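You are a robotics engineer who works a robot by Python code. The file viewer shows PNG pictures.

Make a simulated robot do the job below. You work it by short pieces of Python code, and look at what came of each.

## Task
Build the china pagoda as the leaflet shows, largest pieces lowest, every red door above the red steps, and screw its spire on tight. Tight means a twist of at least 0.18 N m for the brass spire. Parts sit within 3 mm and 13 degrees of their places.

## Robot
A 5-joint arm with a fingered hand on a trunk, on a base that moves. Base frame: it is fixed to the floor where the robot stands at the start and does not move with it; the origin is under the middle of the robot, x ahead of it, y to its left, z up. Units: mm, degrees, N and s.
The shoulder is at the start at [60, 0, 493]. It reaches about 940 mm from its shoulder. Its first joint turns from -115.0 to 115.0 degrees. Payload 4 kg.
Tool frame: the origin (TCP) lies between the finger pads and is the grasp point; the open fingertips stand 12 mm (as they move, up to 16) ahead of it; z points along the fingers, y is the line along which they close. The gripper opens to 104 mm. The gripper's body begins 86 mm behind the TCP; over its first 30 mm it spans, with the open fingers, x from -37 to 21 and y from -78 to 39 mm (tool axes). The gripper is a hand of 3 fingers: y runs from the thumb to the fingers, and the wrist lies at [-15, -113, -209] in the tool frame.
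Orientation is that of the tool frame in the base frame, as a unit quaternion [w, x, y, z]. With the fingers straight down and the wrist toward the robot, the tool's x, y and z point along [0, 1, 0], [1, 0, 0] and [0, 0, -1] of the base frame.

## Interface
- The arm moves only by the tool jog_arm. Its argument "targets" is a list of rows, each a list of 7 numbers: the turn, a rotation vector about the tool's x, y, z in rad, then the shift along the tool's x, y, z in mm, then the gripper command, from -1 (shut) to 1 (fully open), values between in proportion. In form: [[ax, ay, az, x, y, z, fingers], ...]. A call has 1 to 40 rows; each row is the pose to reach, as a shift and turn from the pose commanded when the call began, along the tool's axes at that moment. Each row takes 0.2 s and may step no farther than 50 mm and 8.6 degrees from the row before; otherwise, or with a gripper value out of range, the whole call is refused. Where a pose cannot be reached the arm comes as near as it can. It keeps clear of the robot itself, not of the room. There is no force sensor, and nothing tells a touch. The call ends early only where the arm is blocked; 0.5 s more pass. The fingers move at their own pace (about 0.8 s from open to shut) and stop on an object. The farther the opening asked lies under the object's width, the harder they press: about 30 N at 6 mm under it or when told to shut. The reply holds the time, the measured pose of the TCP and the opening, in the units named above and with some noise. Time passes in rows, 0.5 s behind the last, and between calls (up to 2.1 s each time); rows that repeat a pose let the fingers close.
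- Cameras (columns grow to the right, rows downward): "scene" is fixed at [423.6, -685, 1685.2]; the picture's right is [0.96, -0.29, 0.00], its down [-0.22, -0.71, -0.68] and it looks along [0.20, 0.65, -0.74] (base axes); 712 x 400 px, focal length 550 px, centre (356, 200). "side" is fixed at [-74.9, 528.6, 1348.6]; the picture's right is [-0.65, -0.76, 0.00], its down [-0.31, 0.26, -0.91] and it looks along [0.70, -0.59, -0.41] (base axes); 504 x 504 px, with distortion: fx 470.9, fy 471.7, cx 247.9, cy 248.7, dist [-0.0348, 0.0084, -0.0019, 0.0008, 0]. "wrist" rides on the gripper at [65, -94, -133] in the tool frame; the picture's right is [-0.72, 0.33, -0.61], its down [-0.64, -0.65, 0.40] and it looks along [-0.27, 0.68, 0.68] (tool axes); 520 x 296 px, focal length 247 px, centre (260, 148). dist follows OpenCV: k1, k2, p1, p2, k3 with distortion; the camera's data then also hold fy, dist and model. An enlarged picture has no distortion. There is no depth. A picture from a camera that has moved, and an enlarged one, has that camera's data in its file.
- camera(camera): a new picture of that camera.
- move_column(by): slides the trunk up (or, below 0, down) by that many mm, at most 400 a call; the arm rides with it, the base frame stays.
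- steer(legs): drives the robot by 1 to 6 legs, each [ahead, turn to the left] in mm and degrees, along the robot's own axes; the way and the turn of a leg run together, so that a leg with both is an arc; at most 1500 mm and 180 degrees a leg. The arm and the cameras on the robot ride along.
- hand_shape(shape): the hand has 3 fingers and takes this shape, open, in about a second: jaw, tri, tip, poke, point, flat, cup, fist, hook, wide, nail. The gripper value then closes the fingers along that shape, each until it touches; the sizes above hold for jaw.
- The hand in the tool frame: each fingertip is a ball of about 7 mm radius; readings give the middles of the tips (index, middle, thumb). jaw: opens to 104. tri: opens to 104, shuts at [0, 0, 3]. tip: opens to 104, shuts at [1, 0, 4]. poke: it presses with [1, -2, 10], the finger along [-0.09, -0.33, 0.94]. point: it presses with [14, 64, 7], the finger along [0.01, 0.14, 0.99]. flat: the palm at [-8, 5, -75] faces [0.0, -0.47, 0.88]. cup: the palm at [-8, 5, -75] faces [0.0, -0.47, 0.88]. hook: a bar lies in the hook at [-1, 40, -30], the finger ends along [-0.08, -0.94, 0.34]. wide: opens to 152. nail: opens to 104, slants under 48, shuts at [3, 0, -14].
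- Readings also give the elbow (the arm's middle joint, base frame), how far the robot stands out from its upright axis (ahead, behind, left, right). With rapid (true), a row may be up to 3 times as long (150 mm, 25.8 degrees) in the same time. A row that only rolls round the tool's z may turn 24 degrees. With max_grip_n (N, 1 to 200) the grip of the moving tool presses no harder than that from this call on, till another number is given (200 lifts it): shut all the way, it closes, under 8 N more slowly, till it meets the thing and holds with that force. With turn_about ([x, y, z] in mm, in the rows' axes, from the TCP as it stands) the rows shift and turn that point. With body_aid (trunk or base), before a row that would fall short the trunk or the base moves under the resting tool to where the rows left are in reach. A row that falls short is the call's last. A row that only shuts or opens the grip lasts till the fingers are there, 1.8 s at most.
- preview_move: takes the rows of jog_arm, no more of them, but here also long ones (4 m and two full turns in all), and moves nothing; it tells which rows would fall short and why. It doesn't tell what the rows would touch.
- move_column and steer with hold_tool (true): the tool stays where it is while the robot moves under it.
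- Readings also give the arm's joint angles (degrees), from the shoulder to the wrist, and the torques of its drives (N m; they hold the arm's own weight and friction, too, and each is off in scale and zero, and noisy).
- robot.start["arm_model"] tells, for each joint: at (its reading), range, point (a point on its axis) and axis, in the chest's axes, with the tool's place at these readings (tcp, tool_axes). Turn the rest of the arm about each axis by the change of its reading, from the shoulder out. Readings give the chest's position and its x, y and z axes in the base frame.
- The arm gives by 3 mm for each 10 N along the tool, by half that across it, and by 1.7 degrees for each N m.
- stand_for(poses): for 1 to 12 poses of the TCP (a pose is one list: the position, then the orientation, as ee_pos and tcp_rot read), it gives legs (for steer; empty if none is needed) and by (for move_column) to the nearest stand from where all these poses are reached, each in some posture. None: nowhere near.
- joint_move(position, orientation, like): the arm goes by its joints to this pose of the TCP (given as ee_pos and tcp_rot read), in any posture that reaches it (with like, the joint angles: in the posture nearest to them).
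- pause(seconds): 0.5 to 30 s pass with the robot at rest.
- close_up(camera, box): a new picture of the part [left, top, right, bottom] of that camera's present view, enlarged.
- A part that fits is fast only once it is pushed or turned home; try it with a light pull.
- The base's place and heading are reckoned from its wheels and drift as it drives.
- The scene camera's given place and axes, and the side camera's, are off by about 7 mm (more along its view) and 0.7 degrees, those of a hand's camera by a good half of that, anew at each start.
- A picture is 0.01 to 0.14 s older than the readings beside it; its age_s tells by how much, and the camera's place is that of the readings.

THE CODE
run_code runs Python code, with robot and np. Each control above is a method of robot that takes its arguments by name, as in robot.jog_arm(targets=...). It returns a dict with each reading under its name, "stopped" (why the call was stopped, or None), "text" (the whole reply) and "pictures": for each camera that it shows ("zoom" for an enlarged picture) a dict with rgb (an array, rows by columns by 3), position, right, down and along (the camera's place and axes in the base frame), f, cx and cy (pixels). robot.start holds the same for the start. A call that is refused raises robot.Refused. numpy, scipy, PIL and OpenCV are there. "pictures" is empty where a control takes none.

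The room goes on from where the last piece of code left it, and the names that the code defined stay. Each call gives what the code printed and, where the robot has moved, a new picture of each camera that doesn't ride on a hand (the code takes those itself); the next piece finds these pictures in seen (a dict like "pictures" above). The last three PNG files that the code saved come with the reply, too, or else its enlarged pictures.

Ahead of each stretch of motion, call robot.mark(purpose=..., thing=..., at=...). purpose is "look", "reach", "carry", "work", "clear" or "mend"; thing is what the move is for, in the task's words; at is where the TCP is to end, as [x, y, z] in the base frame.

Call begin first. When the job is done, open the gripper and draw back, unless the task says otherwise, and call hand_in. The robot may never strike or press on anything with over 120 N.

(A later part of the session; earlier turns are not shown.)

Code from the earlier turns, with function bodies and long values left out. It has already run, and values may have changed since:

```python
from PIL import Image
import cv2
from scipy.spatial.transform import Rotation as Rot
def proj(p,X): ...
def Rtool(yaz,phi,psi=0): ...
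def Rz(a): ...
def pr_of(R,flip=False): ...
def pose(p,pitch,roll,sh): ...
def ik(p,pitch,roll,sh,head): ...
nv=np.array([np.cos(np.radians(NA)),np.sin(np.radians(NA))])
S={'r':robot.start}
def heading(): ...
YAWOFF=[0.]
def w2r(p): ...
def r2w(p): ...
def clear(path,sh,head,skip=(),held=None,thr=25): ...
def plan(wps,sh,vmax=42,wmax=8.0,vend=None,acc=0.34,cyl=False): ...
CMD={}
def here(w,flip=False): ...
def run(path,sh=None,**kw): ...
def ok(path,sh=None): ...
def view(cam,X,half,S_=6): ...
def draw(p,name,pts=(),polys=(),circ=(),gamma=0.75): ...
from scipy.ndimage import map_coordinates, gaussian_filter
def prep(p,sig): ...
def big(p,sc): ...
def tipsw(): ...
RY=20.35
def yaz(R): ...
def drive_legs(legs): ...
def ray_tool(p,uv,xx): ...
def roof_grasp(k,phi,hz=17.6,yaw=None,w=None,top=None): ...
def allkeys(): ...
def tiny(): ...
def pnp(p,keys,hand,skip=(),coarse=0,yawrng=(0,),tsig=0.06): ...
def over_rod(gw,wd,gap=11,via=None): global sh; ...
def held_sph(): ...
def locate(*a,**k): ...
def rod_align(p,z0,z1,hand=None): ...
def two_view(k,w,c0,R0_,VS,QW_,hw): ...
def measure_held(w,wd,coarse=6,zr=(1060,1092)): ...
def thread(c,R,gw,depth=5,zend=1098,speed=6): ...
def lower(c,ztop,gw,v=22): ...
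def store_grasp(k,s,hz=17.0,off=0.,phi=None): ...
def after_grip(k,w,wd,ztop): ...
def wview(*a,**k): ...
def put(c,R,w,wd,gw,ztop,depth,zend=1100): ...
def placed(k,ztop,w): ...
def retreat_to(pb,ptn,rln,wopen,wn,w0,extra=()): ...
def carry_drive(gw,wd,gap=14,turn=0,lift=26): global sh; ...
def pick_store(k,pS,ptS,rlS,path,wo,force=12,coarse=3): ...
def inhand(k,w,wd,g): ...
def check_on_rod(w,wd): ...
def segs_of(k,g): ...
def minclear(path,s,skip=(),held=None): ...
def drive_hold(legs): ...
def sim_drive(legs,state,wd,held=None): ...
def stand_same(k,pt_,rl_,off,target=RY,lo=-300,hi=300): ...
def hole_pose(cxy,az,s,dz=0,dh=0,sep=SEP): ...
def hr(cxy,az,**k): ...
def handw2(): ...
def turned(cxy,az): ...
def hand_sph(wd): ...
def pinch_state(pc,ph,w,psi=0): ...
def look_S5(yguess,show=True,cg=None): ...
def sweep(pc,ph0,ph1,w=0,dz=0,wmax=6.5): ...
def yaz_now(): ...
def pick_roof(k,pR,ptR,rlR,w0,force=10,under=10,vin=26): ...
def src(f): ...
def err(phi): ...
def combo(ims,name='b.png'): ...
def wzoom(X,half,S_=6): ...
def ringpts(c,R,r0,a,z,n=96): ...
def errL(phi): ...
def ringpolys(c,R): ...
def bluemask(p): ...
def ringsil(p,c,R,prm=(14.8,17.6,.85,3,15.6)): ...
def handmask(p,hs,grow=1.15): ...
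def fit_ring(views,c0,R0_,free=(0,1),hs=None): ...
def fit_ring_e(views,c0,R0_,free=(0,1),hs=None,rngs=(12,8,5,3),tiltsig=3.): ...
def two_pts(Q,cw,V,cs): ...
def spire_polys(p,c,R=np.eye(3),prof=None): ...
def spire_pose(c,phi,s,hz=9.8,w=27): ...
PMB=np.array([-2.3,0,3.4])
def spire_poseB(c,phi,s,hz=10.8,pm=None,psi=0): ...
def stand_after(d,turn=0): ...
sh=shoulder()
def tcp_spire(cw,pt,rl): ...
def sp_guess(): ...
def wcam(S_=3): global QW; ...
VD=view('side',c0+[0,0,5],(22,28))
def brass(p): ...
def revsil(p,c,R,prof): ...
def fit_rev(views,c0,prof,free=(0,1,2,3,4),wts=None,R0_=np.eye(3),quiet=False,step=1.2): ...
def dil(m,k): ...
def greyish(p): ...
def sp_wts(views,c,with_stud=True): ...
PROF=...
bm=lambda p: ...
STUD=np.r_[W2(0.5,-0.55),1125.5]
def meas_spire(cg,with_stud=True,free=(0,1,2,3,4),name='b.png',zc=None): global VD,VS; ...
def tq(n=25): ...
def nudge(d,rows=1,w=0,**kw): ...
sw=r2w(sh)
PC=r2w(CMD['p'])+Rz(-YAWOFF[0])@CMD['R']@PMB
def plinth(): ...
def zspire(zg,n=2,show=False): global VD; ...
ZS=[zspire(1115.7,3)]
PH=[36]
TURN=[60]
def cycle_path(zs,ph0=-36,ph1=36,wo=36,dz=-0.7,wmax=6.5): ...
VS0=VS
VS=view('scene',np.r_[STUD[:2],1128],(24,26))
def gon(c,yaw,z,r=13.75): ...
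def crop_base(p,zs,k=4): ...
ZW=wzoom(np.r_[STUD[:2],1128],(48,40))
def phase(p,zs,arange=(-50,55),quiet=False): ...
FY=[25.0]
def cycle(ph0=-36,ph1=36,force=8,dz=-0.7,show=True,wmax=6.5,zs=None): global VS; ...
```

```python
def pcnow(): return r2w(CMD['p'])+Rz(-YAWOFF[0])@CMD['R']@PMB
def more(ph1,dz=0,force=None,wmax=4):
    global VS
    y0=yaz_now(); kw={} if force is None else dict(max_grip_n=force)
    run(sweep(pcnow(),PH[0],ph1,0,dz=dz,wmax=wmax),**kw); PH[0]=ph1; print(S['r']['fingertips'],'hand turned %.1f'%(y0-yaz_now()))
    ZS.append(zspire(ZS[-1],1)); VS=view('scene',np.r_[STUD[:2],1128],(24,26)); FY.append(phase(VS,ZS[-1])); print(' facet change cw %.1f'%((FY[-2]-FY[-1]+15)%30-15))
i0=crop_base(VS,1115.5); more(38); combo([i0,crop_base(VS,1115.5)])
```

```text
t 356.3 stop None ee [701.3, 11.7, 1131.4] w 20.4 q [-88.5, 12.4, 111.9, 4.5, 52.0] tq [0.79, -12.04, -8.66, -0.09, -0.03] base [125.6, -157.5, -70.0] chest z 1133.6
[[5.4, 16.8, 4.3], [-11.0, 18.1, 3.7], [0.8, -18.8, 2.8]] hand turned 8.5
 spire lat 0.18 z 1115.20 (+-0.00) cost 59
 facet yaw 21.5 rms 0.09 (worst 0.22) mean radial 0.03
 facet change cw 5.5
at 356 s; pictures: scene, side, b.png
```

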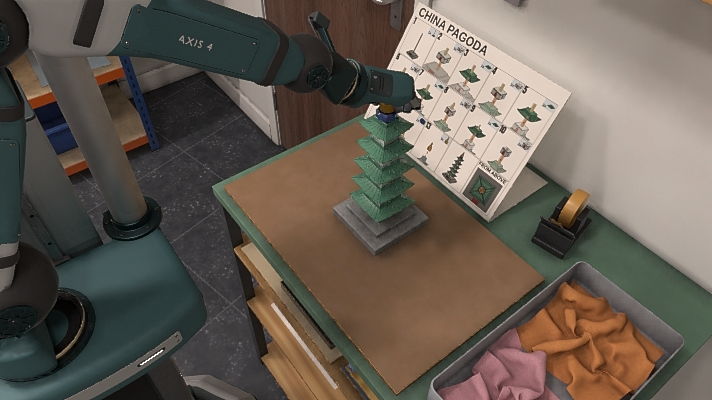

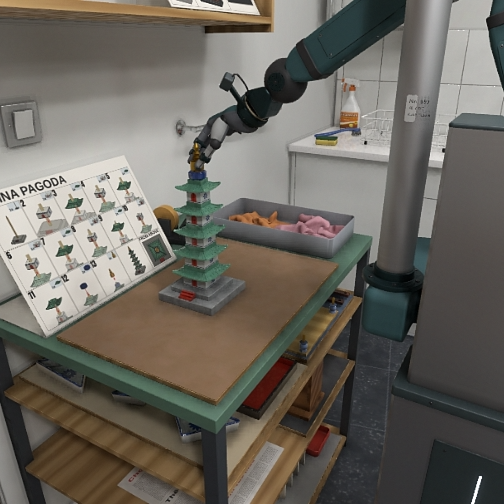

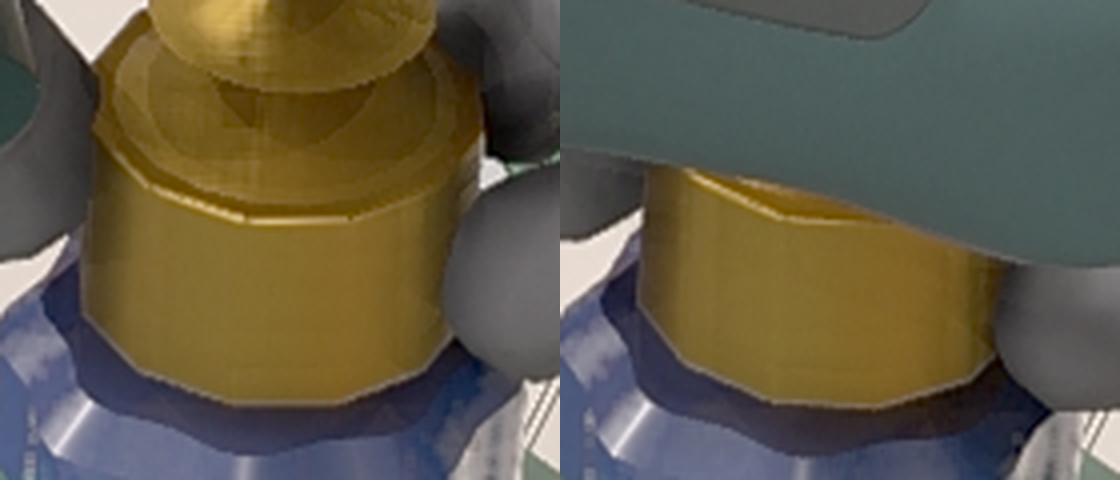

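```python
nudge([0,0,3.6],3); z_=zspire(ZS[-1]+.7,1); print(S['r']['fingertips']); combo([draw(big(VD,2),None,gamma=.6)])
```

```text
t 357.1 stop None ee [702.5, 12.1, 1131.8] w 19.8 q [-88.6, 12.3, 111.7, 5.1, 52.1] tq [-0.25, -15.96, -13.88, -1.75, 0.27] base [125.6, -157.5, -70.0] chest z 1133.5
 spire lat 0.20 z 1115.20 (+-0.00) cost 54
[[5.4, 16.8, 4.3], [-10.9, 18.1, 5.6], [0.6, -19.6, 2.5]]
at 357 s; pictures: scene, side, b.png
```

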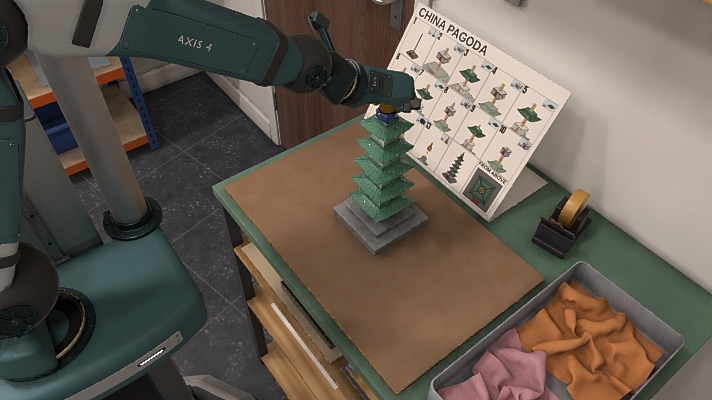

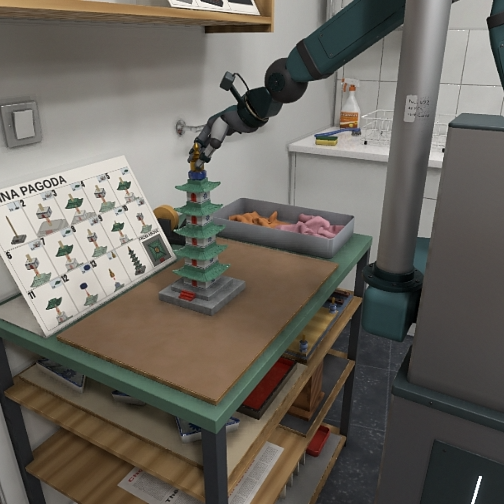

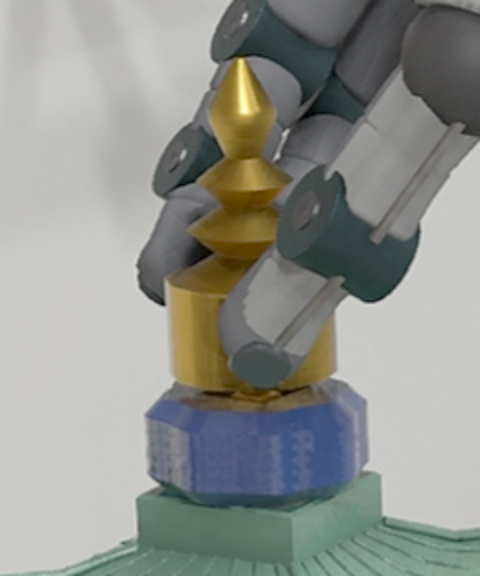

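```python
lA=np.array([5.8,37.4,1.4]); lA/=np.linalg.norm(lA); PMA=np.array([2.9,0,3.5])
ax=np.cross(lA,[0,1,0]); RAL=Rot.from_rotvec(ax/np.linalg.norm(ax)*np.arcsin(np.linalg.norm(ax))).as_matrix()
def stA(pc,ph,w,u=1.):
    """u=1: pinch of thumb and index; u=0: the three-finger hold"""
    Ra=Rot.from_rotvec(Rot.from_matrix(RAL).as_rotvec()*u).as_matrix(); pm=PMB+(PMA-PMB)*u
    _,p_,r_=pr_of(Rtool(0,ph)@Ra); p=np.array(pc,float)
    for _ in range(3): p=pc-pose(p,p_,r_,sw)[0]@pm
    return [*w2r(p),p_,r_,w]
def lyaw(s_):
    v=pose(np.array(s_[:3]),s_[3],s_[4],sh)[0]@lA; return np.degrees(np.arctan2(v[1],v[0]))-YAWOFF[0]
UU=[0.]
def pcnow(): return r2w(CMD['p'])+Rz(-YAWOFF[0])@CMD['R']@(PMB+(PMA-PMB)*UU[0])
def sweepA(pc,ph0,ph1,w,dz=0,wmax=7):
    n=max(2,int(abs(ph1-ph0)/7)+1); return plan([stA(pc+[0,0,dz*s_],ph0+(ph1-ph0)*s_,w) for s_ in np.linspace(0,1,n)],sh,wmax=wmax)
def cycleA_path(zs,ph0,ph1,wo=36,wc=19.5,hp=11.2,dz=-0.3,wmax=7.5):
    pc=np.r_[PC[:2],zs+hp+1.06]; pcs=pcnow(); n=int(abs(PH[0]-ph0)/7)+2
    W=[stA(pcs+(pc-pcs)*min(1,2*s_),PH[0]+(ph0-PH[0])*s_,wo,UU[0]+(1-UU[0])*min(1,2*s_)) for s_ in np.linspace(0,1,n)]
    back=plan(W,sh,wmax=8.2); cl=back[-1].copy(); cl[5]=wc
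    return np.vstack([here(wo),back,cl]),sweepA(pc,ph0,ph1,wc,dz,wmax)
for ph in (-55,-50,-45,-40,-30,0,20,25,30,35,40): s_=stA(PC,ph,0); print(ph,round(lyaw(s_),1),np.round(s_[3:5],1),ik(np.array(s_[:3]),s_[3],s_[4],sh,heading())[0].round(0))
pa,pb_=cycleA_path(ZS[-1],-45,33); print(len(pa),len(pb_)); p2=np.vstack([pa,pb_]); clear(p2,sh,heading(),skip=('rod',),thr=25); print(ok(p2[:40]))
```

```text
-55 71.2 [ 21.6 -60.3] [-94.  11. 121. -21. -60.]
-50 69.5 [ 25.2 -56.6] [-94.  11. 118. -14. -57.]
-45 67.5 [ 28.8 -52.7] [-94.  11. 115.  -8. -53.]
-40 65.1 [ 32.3 -48.5] [-94.  12. 113.  -2. -48.]
-30 59.0 [ 38.7 -39. ] [-93.  13. 107.   9. -39.]
0 27.9 [50.9  0.3] [-90.  18.  96.  27.   0.]
20 1.9 [49.6 31.7] [-89.  16. 101.  23.  32.]
25 -3.7 [48.  38.9] [-89.  15. 103.  20.  39.]
30 -8.8 [46.  45.6] [-88.  14. 106.  16.  46.]
35 -13.3 [43.6 51.8] [-88.  13. 109.  12.  52.]
40 -17.2 [40.9 57.5] [-88.  12. 112.   7.  58.]
19 18
rows 37 clear {'R5': (15.8, 36, 9), 'L': (-0.0, 36, 9)}
 q min [-94.  11.  95.  -8. -53. 434.] max [-88.  18. 115.  28.  52. 523.]
every row is in reach
True
at 357 s; pictures: scene, side
```

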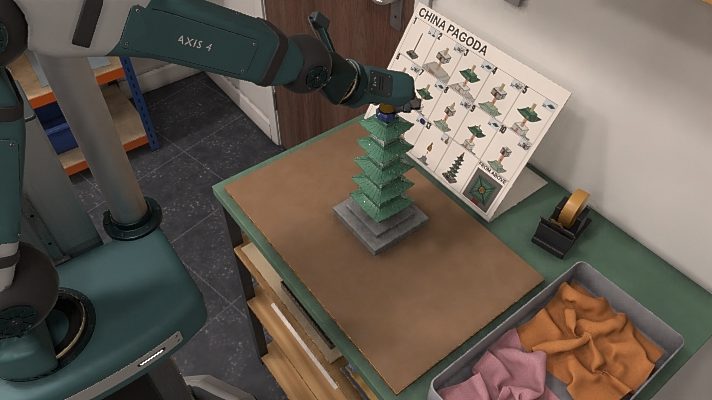

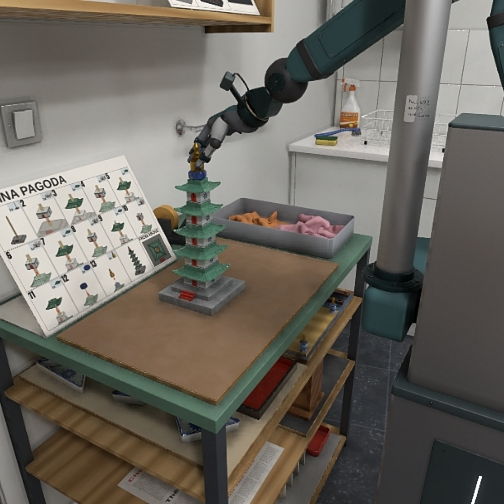

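```python
def cycleA(ph0=-45,ph1=32,force=8,show=True,**kw):
    global VS
    pa,pb_=cycleA_path(ZS[-1],ph0,ph1,**kw); path=np.vstack([pa,pb_]); t_=lyaw(pa[-1])-lyaw(pb_[-1])
    if len(path)<=40: r=run(path,max_grip_n=force)
    else: run(pa,max_grip_n=force); r=run(pb_)
    PH[0]=ph1; UU[0]=1.; print(S['r']['fingertips'],'hand turned %.1f'%t_); TURN.append(t_)
    ZS.append(zspire(ZS[-1]-.2,1)); VS=view('scene',np.r_[STUD[:2],1128],(24,26)); FY.append(phase(VS,ZS[-1]))
    print(' facet change (cw, mod 30) %.1f, if it followed %.1f'%((FY[-2]-FY[-1])%30,t_%30))
    if show: combo([crop_base(VS,1115.5),draw(big(VD,2),None,gamma=.6)])
    else: tiny()
    return r
cycleA(); plinth()
```

```text
t 366.2 stop None ee [700.5, 7.4, 1130.5] w 21.9 q [-88.3, 13.5, 107.3, 13.9, 48.2] tq [-0.82, -12.7, -9.02, -0.44, 0.03] base [125.6, -157.5, -70.0] chest z 1133.6
[[6.2, 17.4, 4.0], [-10.8, 15.8, 3.9], [0.6, -19.6, 2.5]] hand turned 78.2
 spire lat 0.24 z 1115.13 (+-0.00) cost 56
 facet yaw 9.5 rms 0.18 (worst 0.24) mean radial 0.07
 facet change (cw, mod 30) 12.0, if it followed 18.2
plinth moved [-0.04  0.08] -0.19
at 366 s; pictures: scene, side, b.png
```

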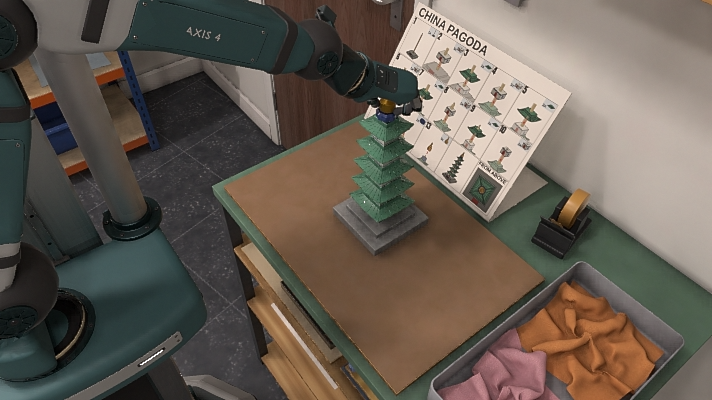

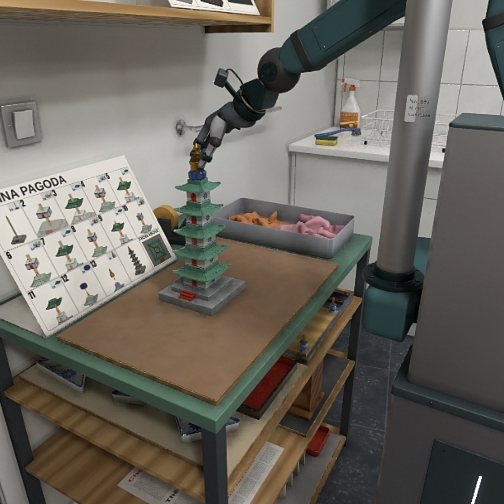

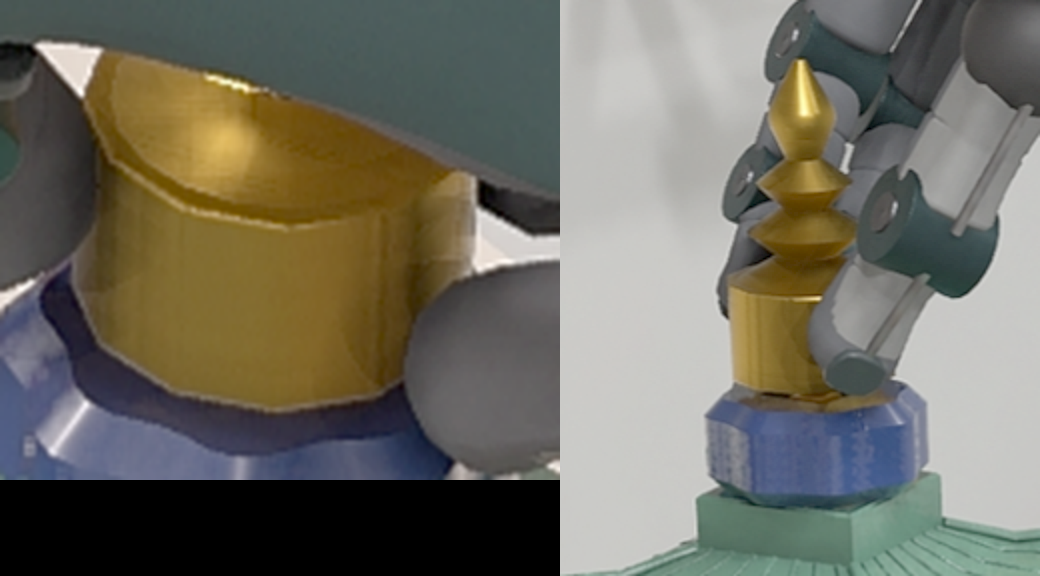

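```python
ZRING=1111.5
def ph_end(zs,hp): return float(min(32,np.degrees(np.arcsin((hp+max(zs-0.25-ZRING,0)-6.6)/16.3))))
for i in range(4):
    r=cycleA(-45,ph_end(ZS[-1],12),10,hp=12,show=(i==3),dz=-0.2)
    if r['stopped'] or ZS[-1]<1112.3: break
plinth(); print(np.round(ZS,2))
```

```text
t 375.3 stop None ee [701.2, 6.7, 1131.3] w 21.8 q [-88.3, 13.5, 107.0, 14.5, 48.0] tq [0.57, -13.98, -11.38, -1.02, 0.11] base [125.6, -157.5, -70.0] chest z 1133.6
[[6.2, 17.4, 4.0], [-11.8, 14.8, 2.0], [2.1, -18.8, 3.2]] hand turned 78.2
 spire lat 0.14 z 1114.89 (+-0.00) cost 58
 facet yaw 2.5 rms 0.16 (worst 0.24) mean radial 0.04
 facet change (cw, mod 30) 7.0, if it followed 18.2
t 384.3 stop None ee [700.7, 7.0, 1131.6] w 23.1 q [-88.4, 13.5, 107.0, 14.5, 47.4] tq [-0.91, -12.59, -9.46, -0.47, 0.04] base [125.6, -157.6, -70.0] chest z 1133.6
[[5.6, 19.2, 3.8], [-10.6, 16.3, 2.6], [-0.4, -17.0, 2.1]] hand turned 77.8
 spire lat 0.08 z 1114.81 (+-0.00) cost 57
 facet yaw 29.5 rms 0.18 (worst 0.24) mean radial 0.19
 facet change (cw, mod 30) 3.0, if it followed 17.8
t 393.2 stop None ee [701.2, 6.9, 1131.1] w 21.9 q [-88.3, 13.8, 106.4, 15.4, 47.2] tq [0.55, -12.96, -11.73, -1.39, 0.17] base [125.6, -157.5, -70.0] chest z 1133.5
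[[6.1, 18.1, 4.2], [-10.6, 16.3, 2.6], [0.2, -19.1, 2.3]] hand turned 77.5
 spire lat 0.03 z 1114.51 (+-0.00) cost 60
 facet yaw 11.5 rms 0.17 (worst 0.24) mean radial -0.03
 facet change (cw, mod 30) 18.0, if it followed 17.5
t 402.1 stop None ee [700.0, 7.3, 1131.5] w 21.2 q [-88.4, 13.8, 105.9, 16.2, 45.7] tq [-0.51, -13.97, -9.84, -0.57, 0.02] base [125.6, -157.5, -70.0] chest z 1133.5
[[6.4, 18.3, 5.6], [-10.2, 15.6, 2.3], [0.2, -19.1, 2.3]] hand turned 76.3
 spire lat 0.10 z 1114.23 (+-0.00) cost 58
 facet yaw 5.5 rms 0.16 (worst 0.24) mean radial -0.07
 facet change (cw, mod 30) 6.0, if it followed 16.3
plinth moved [0.05 0.16] -0.21
[1115.54 1115.5  1115.46 1115.2  1115.13 1114.89 1114.81 1114.51 1114.23]
at 402 s; pictures: scene, side, a.png, b.png
```

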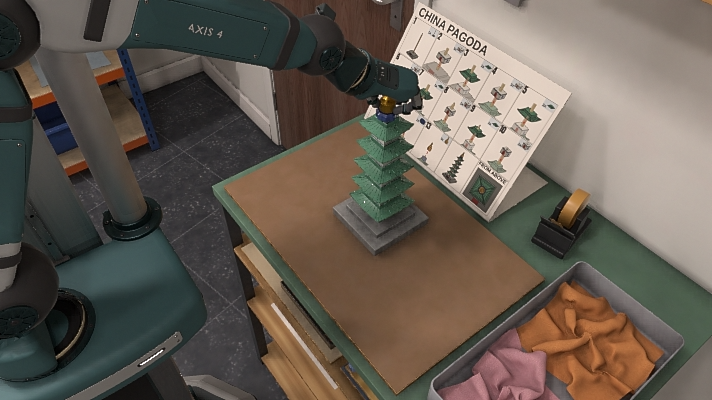

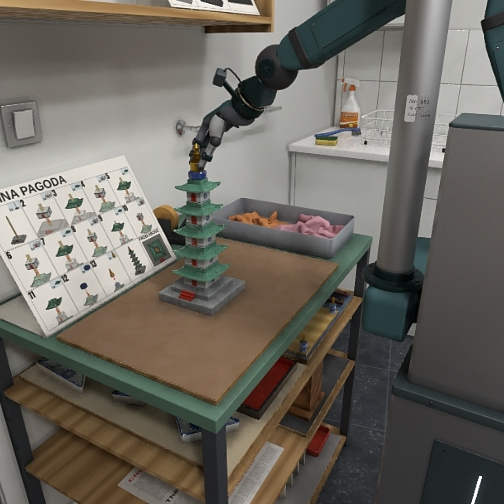

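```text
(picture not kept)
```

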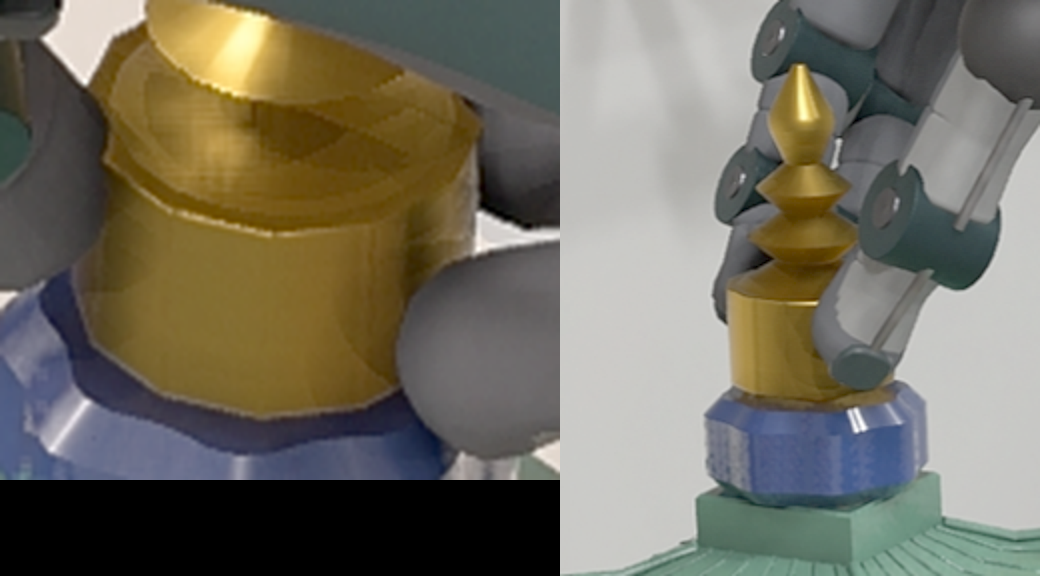

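```python
for i in range(6):
    r=cycleA(-46,ph_end(ZS[-1],12.3),10,hp=12.3,show=(i==5),dz=-0.2)
    if r['stopped'] or ZS[-1]<1112.2 or ZS[-3]-ZS[-1]<0.1: break
plinth(); print(np.round(ZS,2)); combo([crop_base(VS,1113),draw(big(VD,2),None,gamma=.6)])
```

```text
t 411.2 stop None ee [700.1, 7.6, 1131.0] w 22.4 q [-88.4, 13.9, 106.0, 16.0, 45.8] tq [0.28, -13.22, -9.89, -0.41, -0.03] base [125.6, -157.5, -70.0] chest z 1133.5
[[6.6, 18.0, 4.3], [-10.3, 15.9, 3.3], [0.2, -19.0, 2.9]] hand turned 76.8
 spire lat 0.22 z 1114.16 (+-0.00) cost 59
 facet yaw 6.5 rms 0.17 (worst 0.24) mean radial 0.17
 facet change (cw, mod 30) 29.0, if it followed 16.8
t 419.9 stop None ee [699.5, 7.3, 1131.3] w 22.5 q [-88.4, 13.9, 106.0, 16.0, 45.2] tq [0.29, -14.54, -12.34, -1.5, 0.21] base [125.6, -157.5, -70.0] chest z 1133.5
[[6.1, 19.2, 4.1], [-10.6, 15.6, 2.7], [0.7, -18.0, 3.6]] hand turned 76.6
 spire lat 0.06 z 1113.94 (+-0.00) cost 56
 facet yaw 3.5 rms 0.15 (worst 0.23) mean radial -0.03
 facet change (cw, mod 30) 3.0, if it followed 16.6
t 429.0 stop None ee [700.2, 8.4, 1129.5] w 23.7 q [-88.5, 14.1, 105.4, 17.0, 44.1] tq [0.9, -13.32, -10.5, -0.78, -0.06] base [125.6, -157.5, -70.0] chest z 1133.6
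[[6.1, 19.2, 4.1], [-10.6, 18.0, 3.7], [0.7, -18.0, 3.6]] hand turned 75.7
 spire lat 0.10 z 1113.81 (+-0.00) cost 51
 facet yaw 1.5 rms 0.13 (worst 0.22) mean radial 0.01
 facet change (cw, mod 30) 2.0, if it followed 15.7
t 438.1 stop None ee [700.4, 9.0, 1130.8] w 23.3 q [-88.5, 14.4, 104.9, 17.5, 43.5] tq [1.01, -13.23, -10.13, -0.54, -0.09] base [125.6, -157.5, -70.0] chest z 1133.6
[[6.2, 17.8, 3.7], [-10.6, 18.0, 3.7], [-0.4, -19.1, 2.7]] hand turned 75.2
 spire lat 0.17 z 1113.64 (+-0.00) cost 56
 facet yaw 1.0 rms 0.12 (worst 0.24) mean radial 0.03
 facet change (cw, mod 30) 0.5, if it followed 15.2
t 447.2 stop None ee [700.8, 9.0, 1131.1] w 21.9 q [-88.5, 14.5, 104.5, 17.9, 42.8] tq [1.11, -12.08, -9.31, -0.16, -0.15] base [125.6, -157.5, -70.0] chest z 1133.6
[[6.2, 17.8, 3.7], [-10.7, 15.8, 3.5], [-0.4, -19.1, 2.7]] hand turned 74.5
 spire lat 0.25 z 1113.51 (+-0.00) cost 53
 facet yaw 26.5 rms 0.13 (worst 0.22) mean radial 0.09
 facet change (cw, mod 30) 4.5, if it followed 14.5
t 456.3 stop None ee [700.9, 7.3, 1130.9] w 21.5 q [-88.4, 14.5, 104.3, 18.4, 42.0] tq [-1.88, -13.52, -9.87, -0.71, 0.06] base [125.6, -157.5, -70.0] chest z 1133.6
[[6.7, 17.6, 3.7], [-11.4, 15.7, 1.4], [-0.4, -19.1, 2.7]] hand turned 74.0
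 spire lat 0.13 z 1113.23 (+-0.00) cost 51
 facet yaw 16.0 rms 0.17 (worst 0.24) mean radial -0.02
 facet change (cw, mod 30) 10.5, if it followed 14.0
plinth moved [0.02 0.19] -0.24
[1115.54 1115.5  1115.46 1115.2  1115.13 1114.89 1114.81 1114.51 1114.23 1114.16 1113.94 1113.81 1113.64 1113.51 1113.23]
at 456 s; pictures: scene, side, a.png, b.png
```

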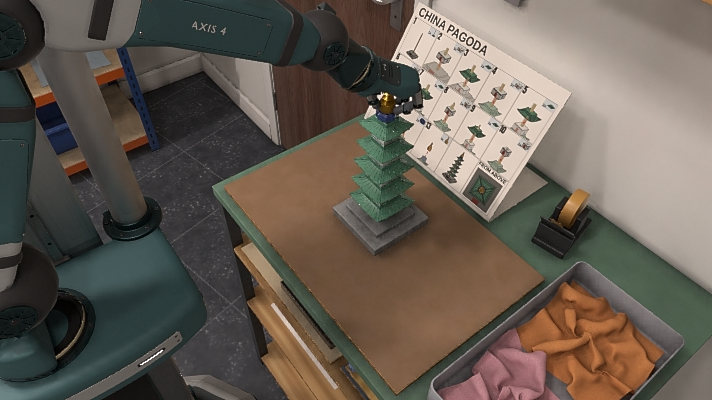

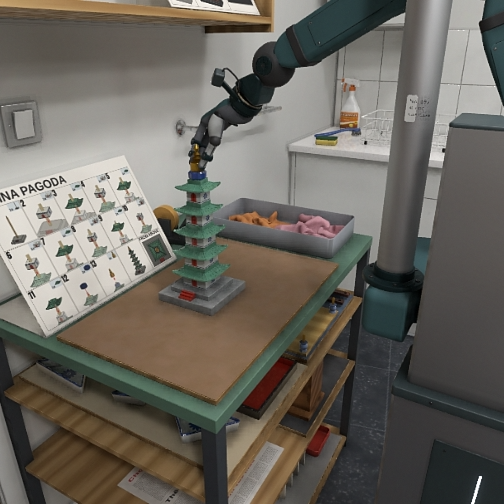

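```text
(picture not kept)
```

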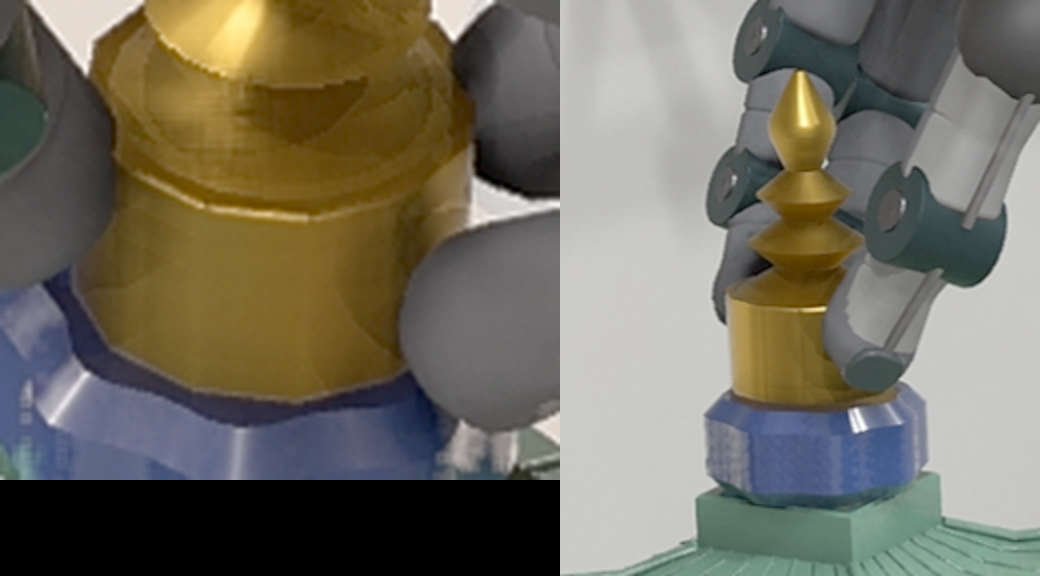

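```python
VD=view('side',np.r_[STUD[:2],1118],(20,24)); VS=view('scene',np.r_[STUD[:2],1118],(24,26))
cr,Rr=fit_ring_e([VD,VS],np.r_[STUD[:2],1111.5],Rz(RY),(0,1,2,5),hs=handw2(),rngs=(5,4,3))
cF,RF=fit_rev([VS,VD],np.r_[STUD[:2],1113.2],PROF,free=(0,1,2),wts=sp_wts([VS,VD],np.r_[STUD[:2],1113.2],False))
u=proj(VD,np.r_[STUD[:2],1112]).astype(int); b4=big(VD,5)
combo([draw(b4,None,gamma=.6).crop((u[0]*5-350,u[1]*5-250,u[0]*5+350,u[1]*5+250)),draw(b4,None,gamma=.6,polys=ringpolys(cr,Rr)[:2]+spire_polys(b4,cF)[1:3]).crop((u[0]*5-350,u[1]*5-250,u[0]*5+350,u[1]*5+250))])
```

```text
ring edges n [166, 140] med 1.86 d [-0.61 -0.15  0.48  0.    0.   -0.43] nt [-0.12 -0.48] z 1112.0 yaw 19.9
rev fit cost 103.8 nt [ 0.01 -0.29] z 1113.40 lean nt [0. 0.]
at 456 s; pictures: b.png
```

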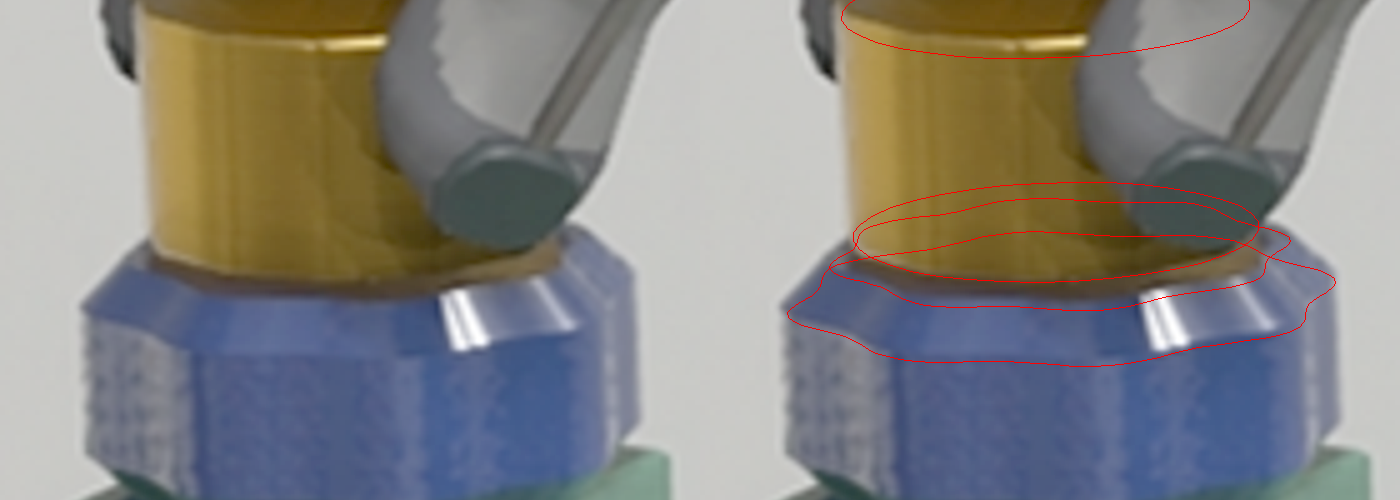

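```python
ZRING=1112.3
for i in range(3):
    r=cycleA(-46,ph_end(ZS[-1],12.3),10,hp=12.3,show=False,dz=-0.2)
    if r['stopped'] or ZS[-3]-ZS[-1]<0.1: break
plinth(); print(np.round(ZS[-6:],2))
def gap_pic():
    VD=view('side',np.r_[STUD[:2],1118],(20,24)); u=proj(VD,np.r_[STUD[:2],1112]).astype(int); b4=big(VD,5)
    return draw(b4,None,gamma=.6).crop((u[0]*5-350,u[1]*5-250,u[0]*5+350,u[1]*5+230))
combo([crop_base(VS,1113),gap_pic()])
```

```text
t 465.3 stop None ee [700.9, 8.3, 1130.4] w 22.0 q [-88.7, 15.3, 102.1, 21.4, 36.0] tq [-0.71, -14.6, -11.81, -1.34, 0.21] base [125.6, -157.5, -70.0] chest z 1133.5
[[5.9, 18.7, 3.8], [-11.0, 15.2, 3.3], [-0.1, -18.1, 2.6]] hand turned 69.5
 spire lat 0.17 z 1113.19 (+-0.00) cost 54
 facet yaw 15.0 rms 0.13 (worst 0.24) mean radial 0.09
 facet change (cw, mod 30) 1.0, if it followed 9.5
t 473.8 stop None ee [701.0, 8.3, 1130.9] w 22.0 q [-88.6, 15.3, 102.1, 21.1, 35.9] tq [0.86, -13.18, -9.64, -0.66, 0.0] base [125.6, -157.5, -70.0] chest z 1133.6
[[6.0, 17.9, 3.4], [-12.5, 14.7, 2.0], [-0.3, -19.6, 3.1]] hand turned 69.3
 spire lat 0.12 z 1112.95 (+-0.00) cost 49
 facet yaw 13.5 rms 0.15 (worst 0.24) mean radial 0.02
 facet change (cw, mod 30) 1.5, if it followed 9.3
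t 482.4 stop None ee [701.0, 8.8, 1131.1] w 21.4 q [-88.8, 15.5, 101.5, 22.0, 34.6] tq [0.33, -13.9, -11.65, -0.94, 0.13] base [125.6, -157.5, -70.0] chest z 1133.6
[[6.0, 17.9, 3.4], [-10.3, 14.4, 4.0], [-0.3, -19.6, 3.1]] hand turned 68.3
 spire lat 0.07 z 1112.83 (+-0.00) cost 55
 facet yaw 14.0 rms 0.14 (worst 0.24) mean radial 0.06
 facet change (cw, mod 30) 29.5, if it followed 8.3
plinth moved [0.09 0.29] -0.27
[1113.64 1113.51 1113.23 1113.19 1112.95 1112.83]
at 482 s; pictures: scene, side, a.png, b.png
```

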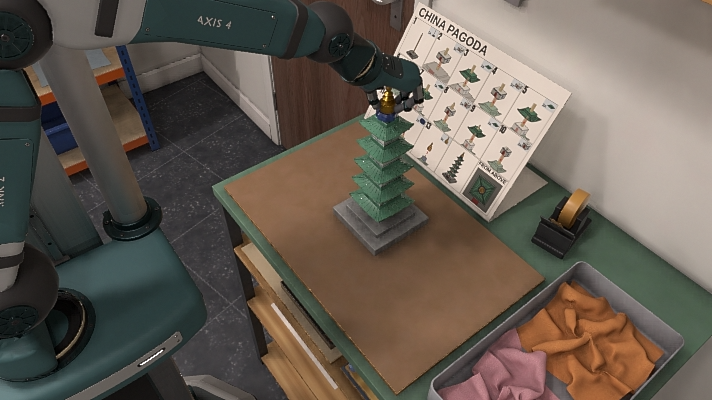

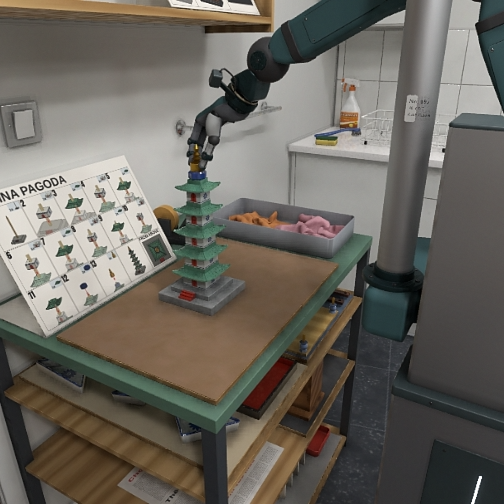

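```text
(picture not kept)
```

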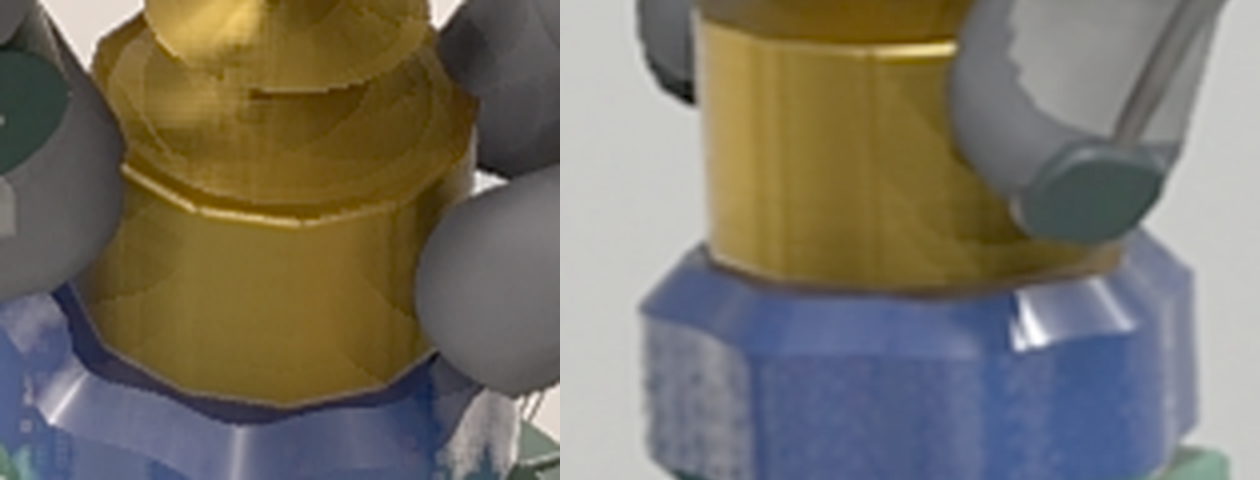

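```python
TQ=np.array([[-0.82,-12.7,-9.02,-0.44,0.03],[0.57,-13.98,-11.38,-1.02,0.11],[-0.91,-12.59,-9.46,-0.47,0.04],[0.55,-12.96,-11.73,-1.39,0.17],[-0.51,-13.97,-9.84,-0.57,0.02],[0.28,-13.22,-9.89,-0.41,-0.03],[0.29,-14.54,-12.34,-1.5,0.21],[0.9,-13.32,-10.5,-0.78,-0.06],[1.01,-13.23,-10.13,-0.54,-0.09],[1.11,-12.08,-9.31,-0.16,-0.15],[-1.88,-13.52,-9.87,-0.71,0.06],[-0.71,-14.6,-11.81,-1.34,0.21],[0.86,-13.18,-9.64,-0.66,0.0],[0.33,-13.9,-11.65,-0.94,0.13]])
Xr=np.c_[np.ones(len(TQ)),TQ[:,0],TQ[:,3]]; CO=np.linalg.lstsq(Xr,TQ[:,4],rcond=None)[0]; print(CO,np.std(TQ[:,4]-Xr@CO))
def twist():
    t=np.array(S['r']['joint torques'])[[0,1,3,5,6]]; e=t[4]-CO@[1,t[0],t[3]]; pt_=pr_of(CMD['R'])[1]; print(' twist over free running %.3f N m'%(e/(np.sin(np.radians(pt_))-CO[1]))); return e
def moreA(ph1,wc=19.5,force=None,wmax=6,dz=0):
    global VS
    y0=lyaw(here(0)); kw={} if force is None else dict(max_grip_n=force)
    run(sweepA(pcnow(),PH[0],ph1,wc,dz,wmax),**kw); PH[0]=ph1; print(S['r']['fingertips'],'hand turned %.1f'%(y0-lyaw(here(0))))
    ZS.append(zspire(ZS[-1],1)); VS=view('scene',np.r_[STUD[:2],1128],(24,26)); FY.append(phase(VS,ZS[-1])); print(' facet change cw %.1f'%((FY[-2]-FY[-1])%30)); twist()
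cycleA(-46,9,10,hp=12.3,show=False,dz=-0.15); twist(); i0=crop_base(VS,1113)
moreA(22); combo([i0,crop_base(VS,1113),gap_pic()])
```

```text
[-0.14 -0.04 -0.24] 0.03318248755751367
t 490.4 stop None ee [700.7, 11.0, 1130.5] w 22.6 q [-89.7, 17.5, 96.9, 26.7, 14.7] tq [0.69, -14.76, -11.14, -0.87, 0.04] base [125.6, -157.5, -70.0] chest z 1133.6
[[6.0, 17.9, 3.4], [-11.6, 15.9, 2.3], [-0.3, -18.1, 1.8]] hand turned 52.0
 spire lat 0.01 z 1112.33 (+-0.00) cost 64
 facet yaw 29.0 rms 0.16 (worst 0.25) mean radial -0.36
 facet change (cw, mod 30) 15.0, if it followed 22.0
 twist over free running -0.002 N m
t 491.8 stop None ee [701.4, 8.9, 1130.5] w 22.3 q [-88.7, 15.6, 101.7, 21.6, 34.7] tq [0.87, -14.47, -11.52, -0.97, 0.01] base [125.6, -157.5, -70.0] chest z 1133.5
[[6.0, 17.9, 3.4], [-11.6, 15.9, 2.3], [0.0, -19.6, 2.7]] hand turned 16.3
 spire lat 0.07 z 1112.68 (+-0.00) cost 53
 facet yaw 14.5 rms 0.16 (worst 0.24) mean radial 0.11
 facet change cw 14.5
 twist over free running -0.060 N m
at 492 s; pictures: scene, side, a.png, b.png
```

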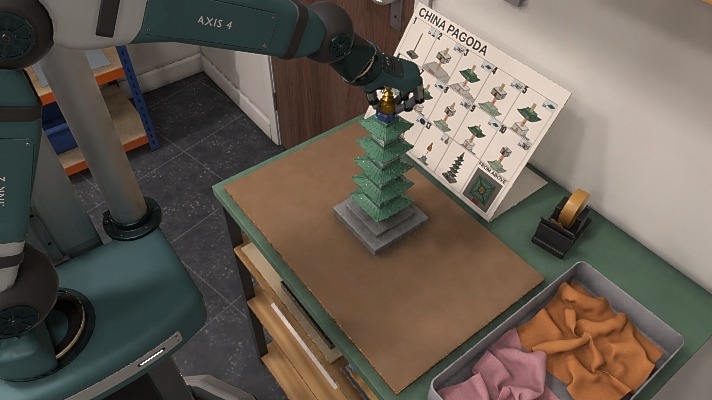

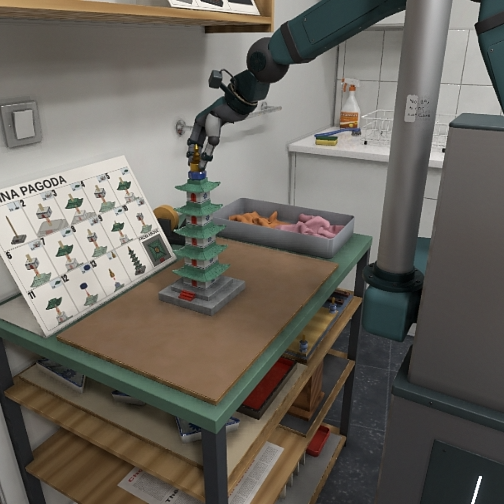

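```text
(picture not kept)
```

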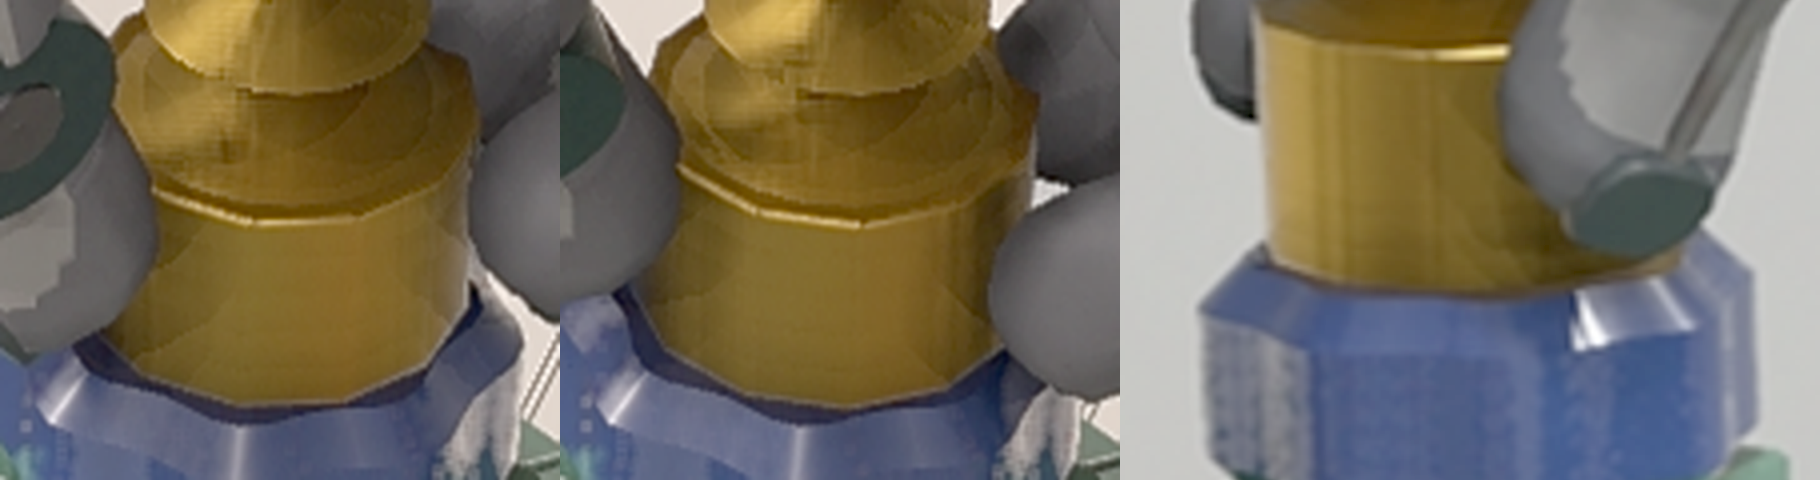

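```python
cycleA(-46,9,10,hp=12.3,show=False,dz=-0.15); e=twist(); i0=crop_base(VS,1113); plinth()
if abs((FY[-2]-FY[-1])%30-15)<5 and e<0.08: moreA(22)
combo([i0,crop_base(VS,1113),gap_pic()])
```

```text
t 499.8 stop None ee [701.3, 8.2, 1131.0] w 20.3 q [-89.6, 17.5, 96.9, 26.8, 14.4] tq [-0.28, -14.66, -11.24, -0.8, 0.02] base [125.6, -157.5, -70.0] chest z 1133.6
[[6.1, 17.9, 5.3], [-11.0, 15.5, 3.4], [0.0, -19.6, 2.7]] hand turned 52.0
 spire lat -0.03 z 1112.23 (+-0.00) cost 61
 facet yaw 28.5 rms 0.14 (worst 0.23) mean radial -0.27
 facet change (cw, mod 30) 16.0, if it followed 22.0
 twist over free running -0.056 N m
plinth moved [0.1 0.3] -0.27
t 501.4 stop None ee [700.7, 7.7, 1129.7] w 21.2 q [-88.7, 15.6, 101.5, 22.0, 34.8] tq [0.27, -14.19, -11.77, -0.83, 0.09] base [125.6, -157.5, -70.0] chest z 1133.6
[[5.8, 18.5, 3.5], [-11.0, 15.5, 3.4], [0.0, -19.6, 2.7]] hand turned 16.3
 spire lat 0.07 z 1112.49 (+-0.00) cost 54
 facet yaw 14.5 rms 0.14 (worst 0.23) mean radial 0.05
 facet change cw 14.0
 twist over free running 0.050 N m
at 501 s; pictures: scene, side, a.png, b.png
```

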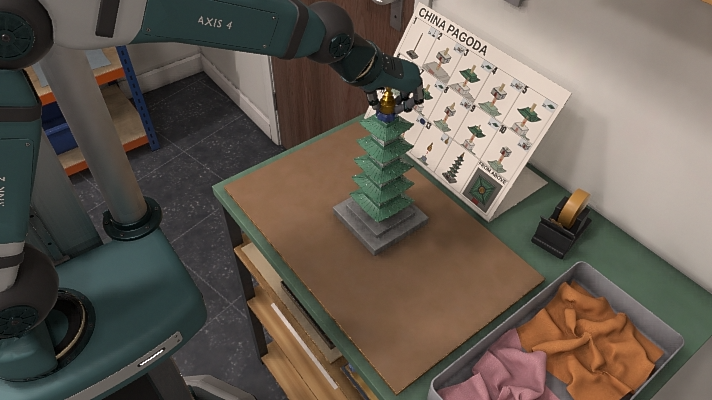

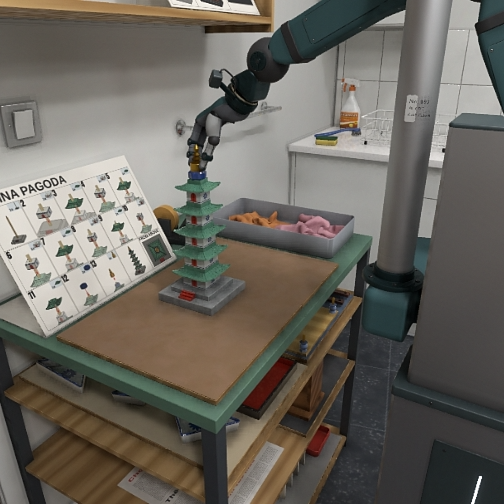

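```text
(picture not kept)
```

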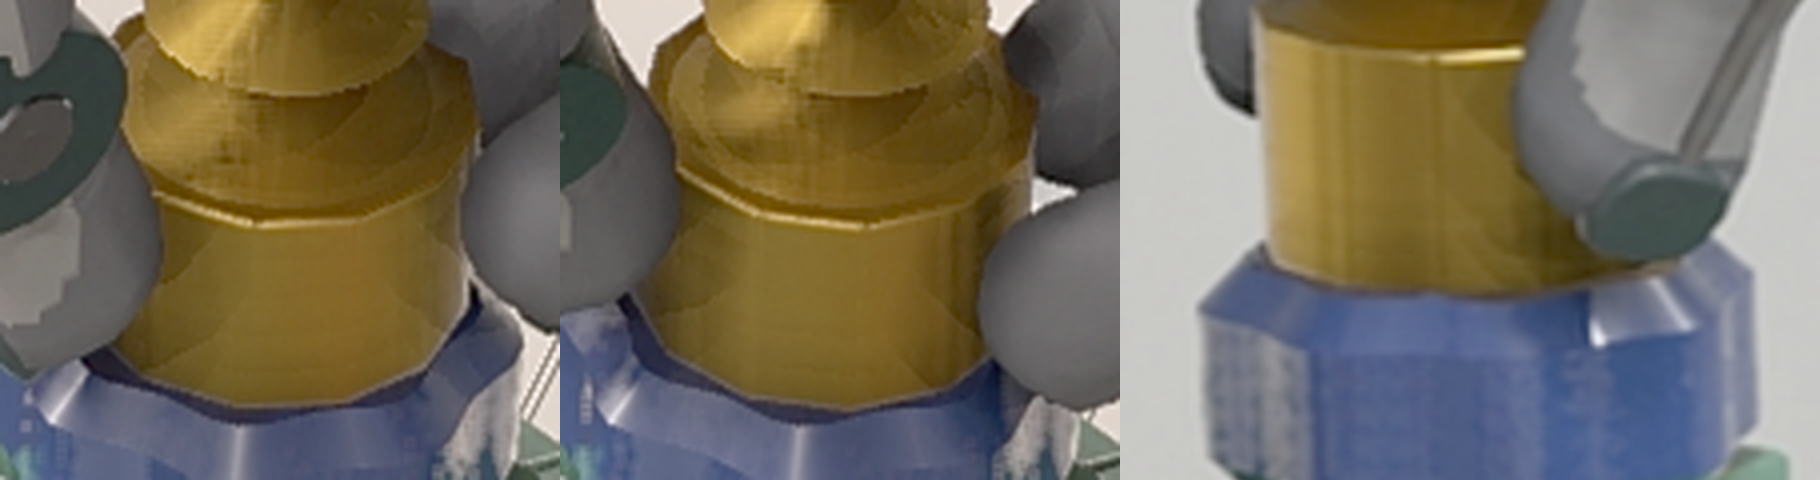

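```python
cycleA(-46,9,10,hp=12.5,show=False,dz=-0.1); e=twist(); i0=crop_base(VS,1113); plinth()
if abs((FY[-2]-FY[-1])%30-15)<3 and e<0.07: moreA(22)
combo([i0,crop_base(VS,1113),gap_pic()])
```

```text
t 509.5 stop None ee [700.5, 9.8, 1130.1] w 21.3 q [-89.7, 17.5, 96.8, 27.0, 14.7] tq [-0.96, -14.7, -11.37, -1.01, 0.08] base [125.6, -157.5, -70.0] chest z 1133.6
[[5.8, 18.5, 3.5], [-11.0, 15.5, 3.4], [-0.4, -17.8, 3.7]] hand turned 52.0
 spire lat -0.07 z 1112.05 (+-0.00) cost 63
 facet yaw 29.0 rms 0.14 (worst 0.22) mean radial -0.38
 facet change (cw, mod 30) 15.5, if it followed 22.0
 twist over free running -0.079 N m
plinth moved [0.11 0.33] -0.26
t 511.2 stop None ee [700.4, 8.2, 1129.6] w 21.3 q [-88.7, 15.6, 101.7, 21.7, 34.7] tq [-0.17, -13.91, -12.14, -1.07, 0.09] base [125.6, -157.5, -70.0] chest z 1133.6
[[5.8, 18.5, 3.5], [-11.0, 15.5, 3.4], [-0.4, -17.8, 3.7]] hand turned 16.3
 spire lat 0.02 z 1112.28 (+-0.00) cost 53
 facet yaw 13.5 rms 0.12 (worst 0.22) mean radial -0.04
 facet change cw 15.5
 twist over free running -0.046 N m
at 511 s; pictures: scene, side, a.png, b.png
```

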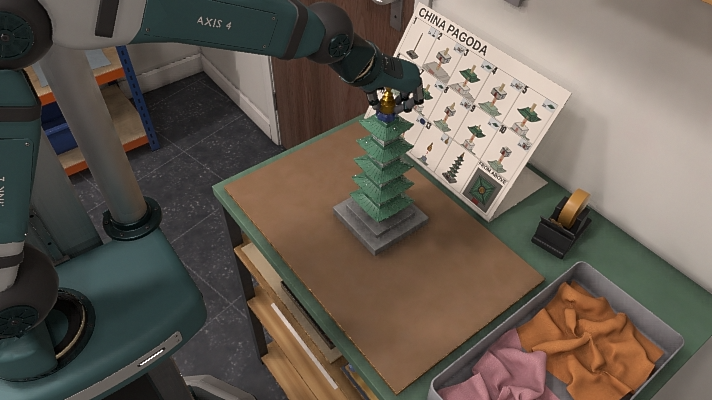

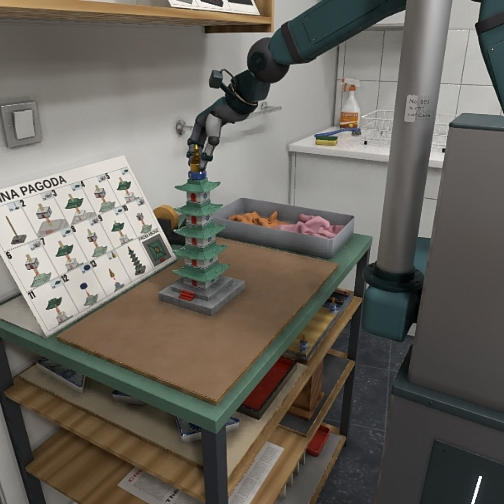

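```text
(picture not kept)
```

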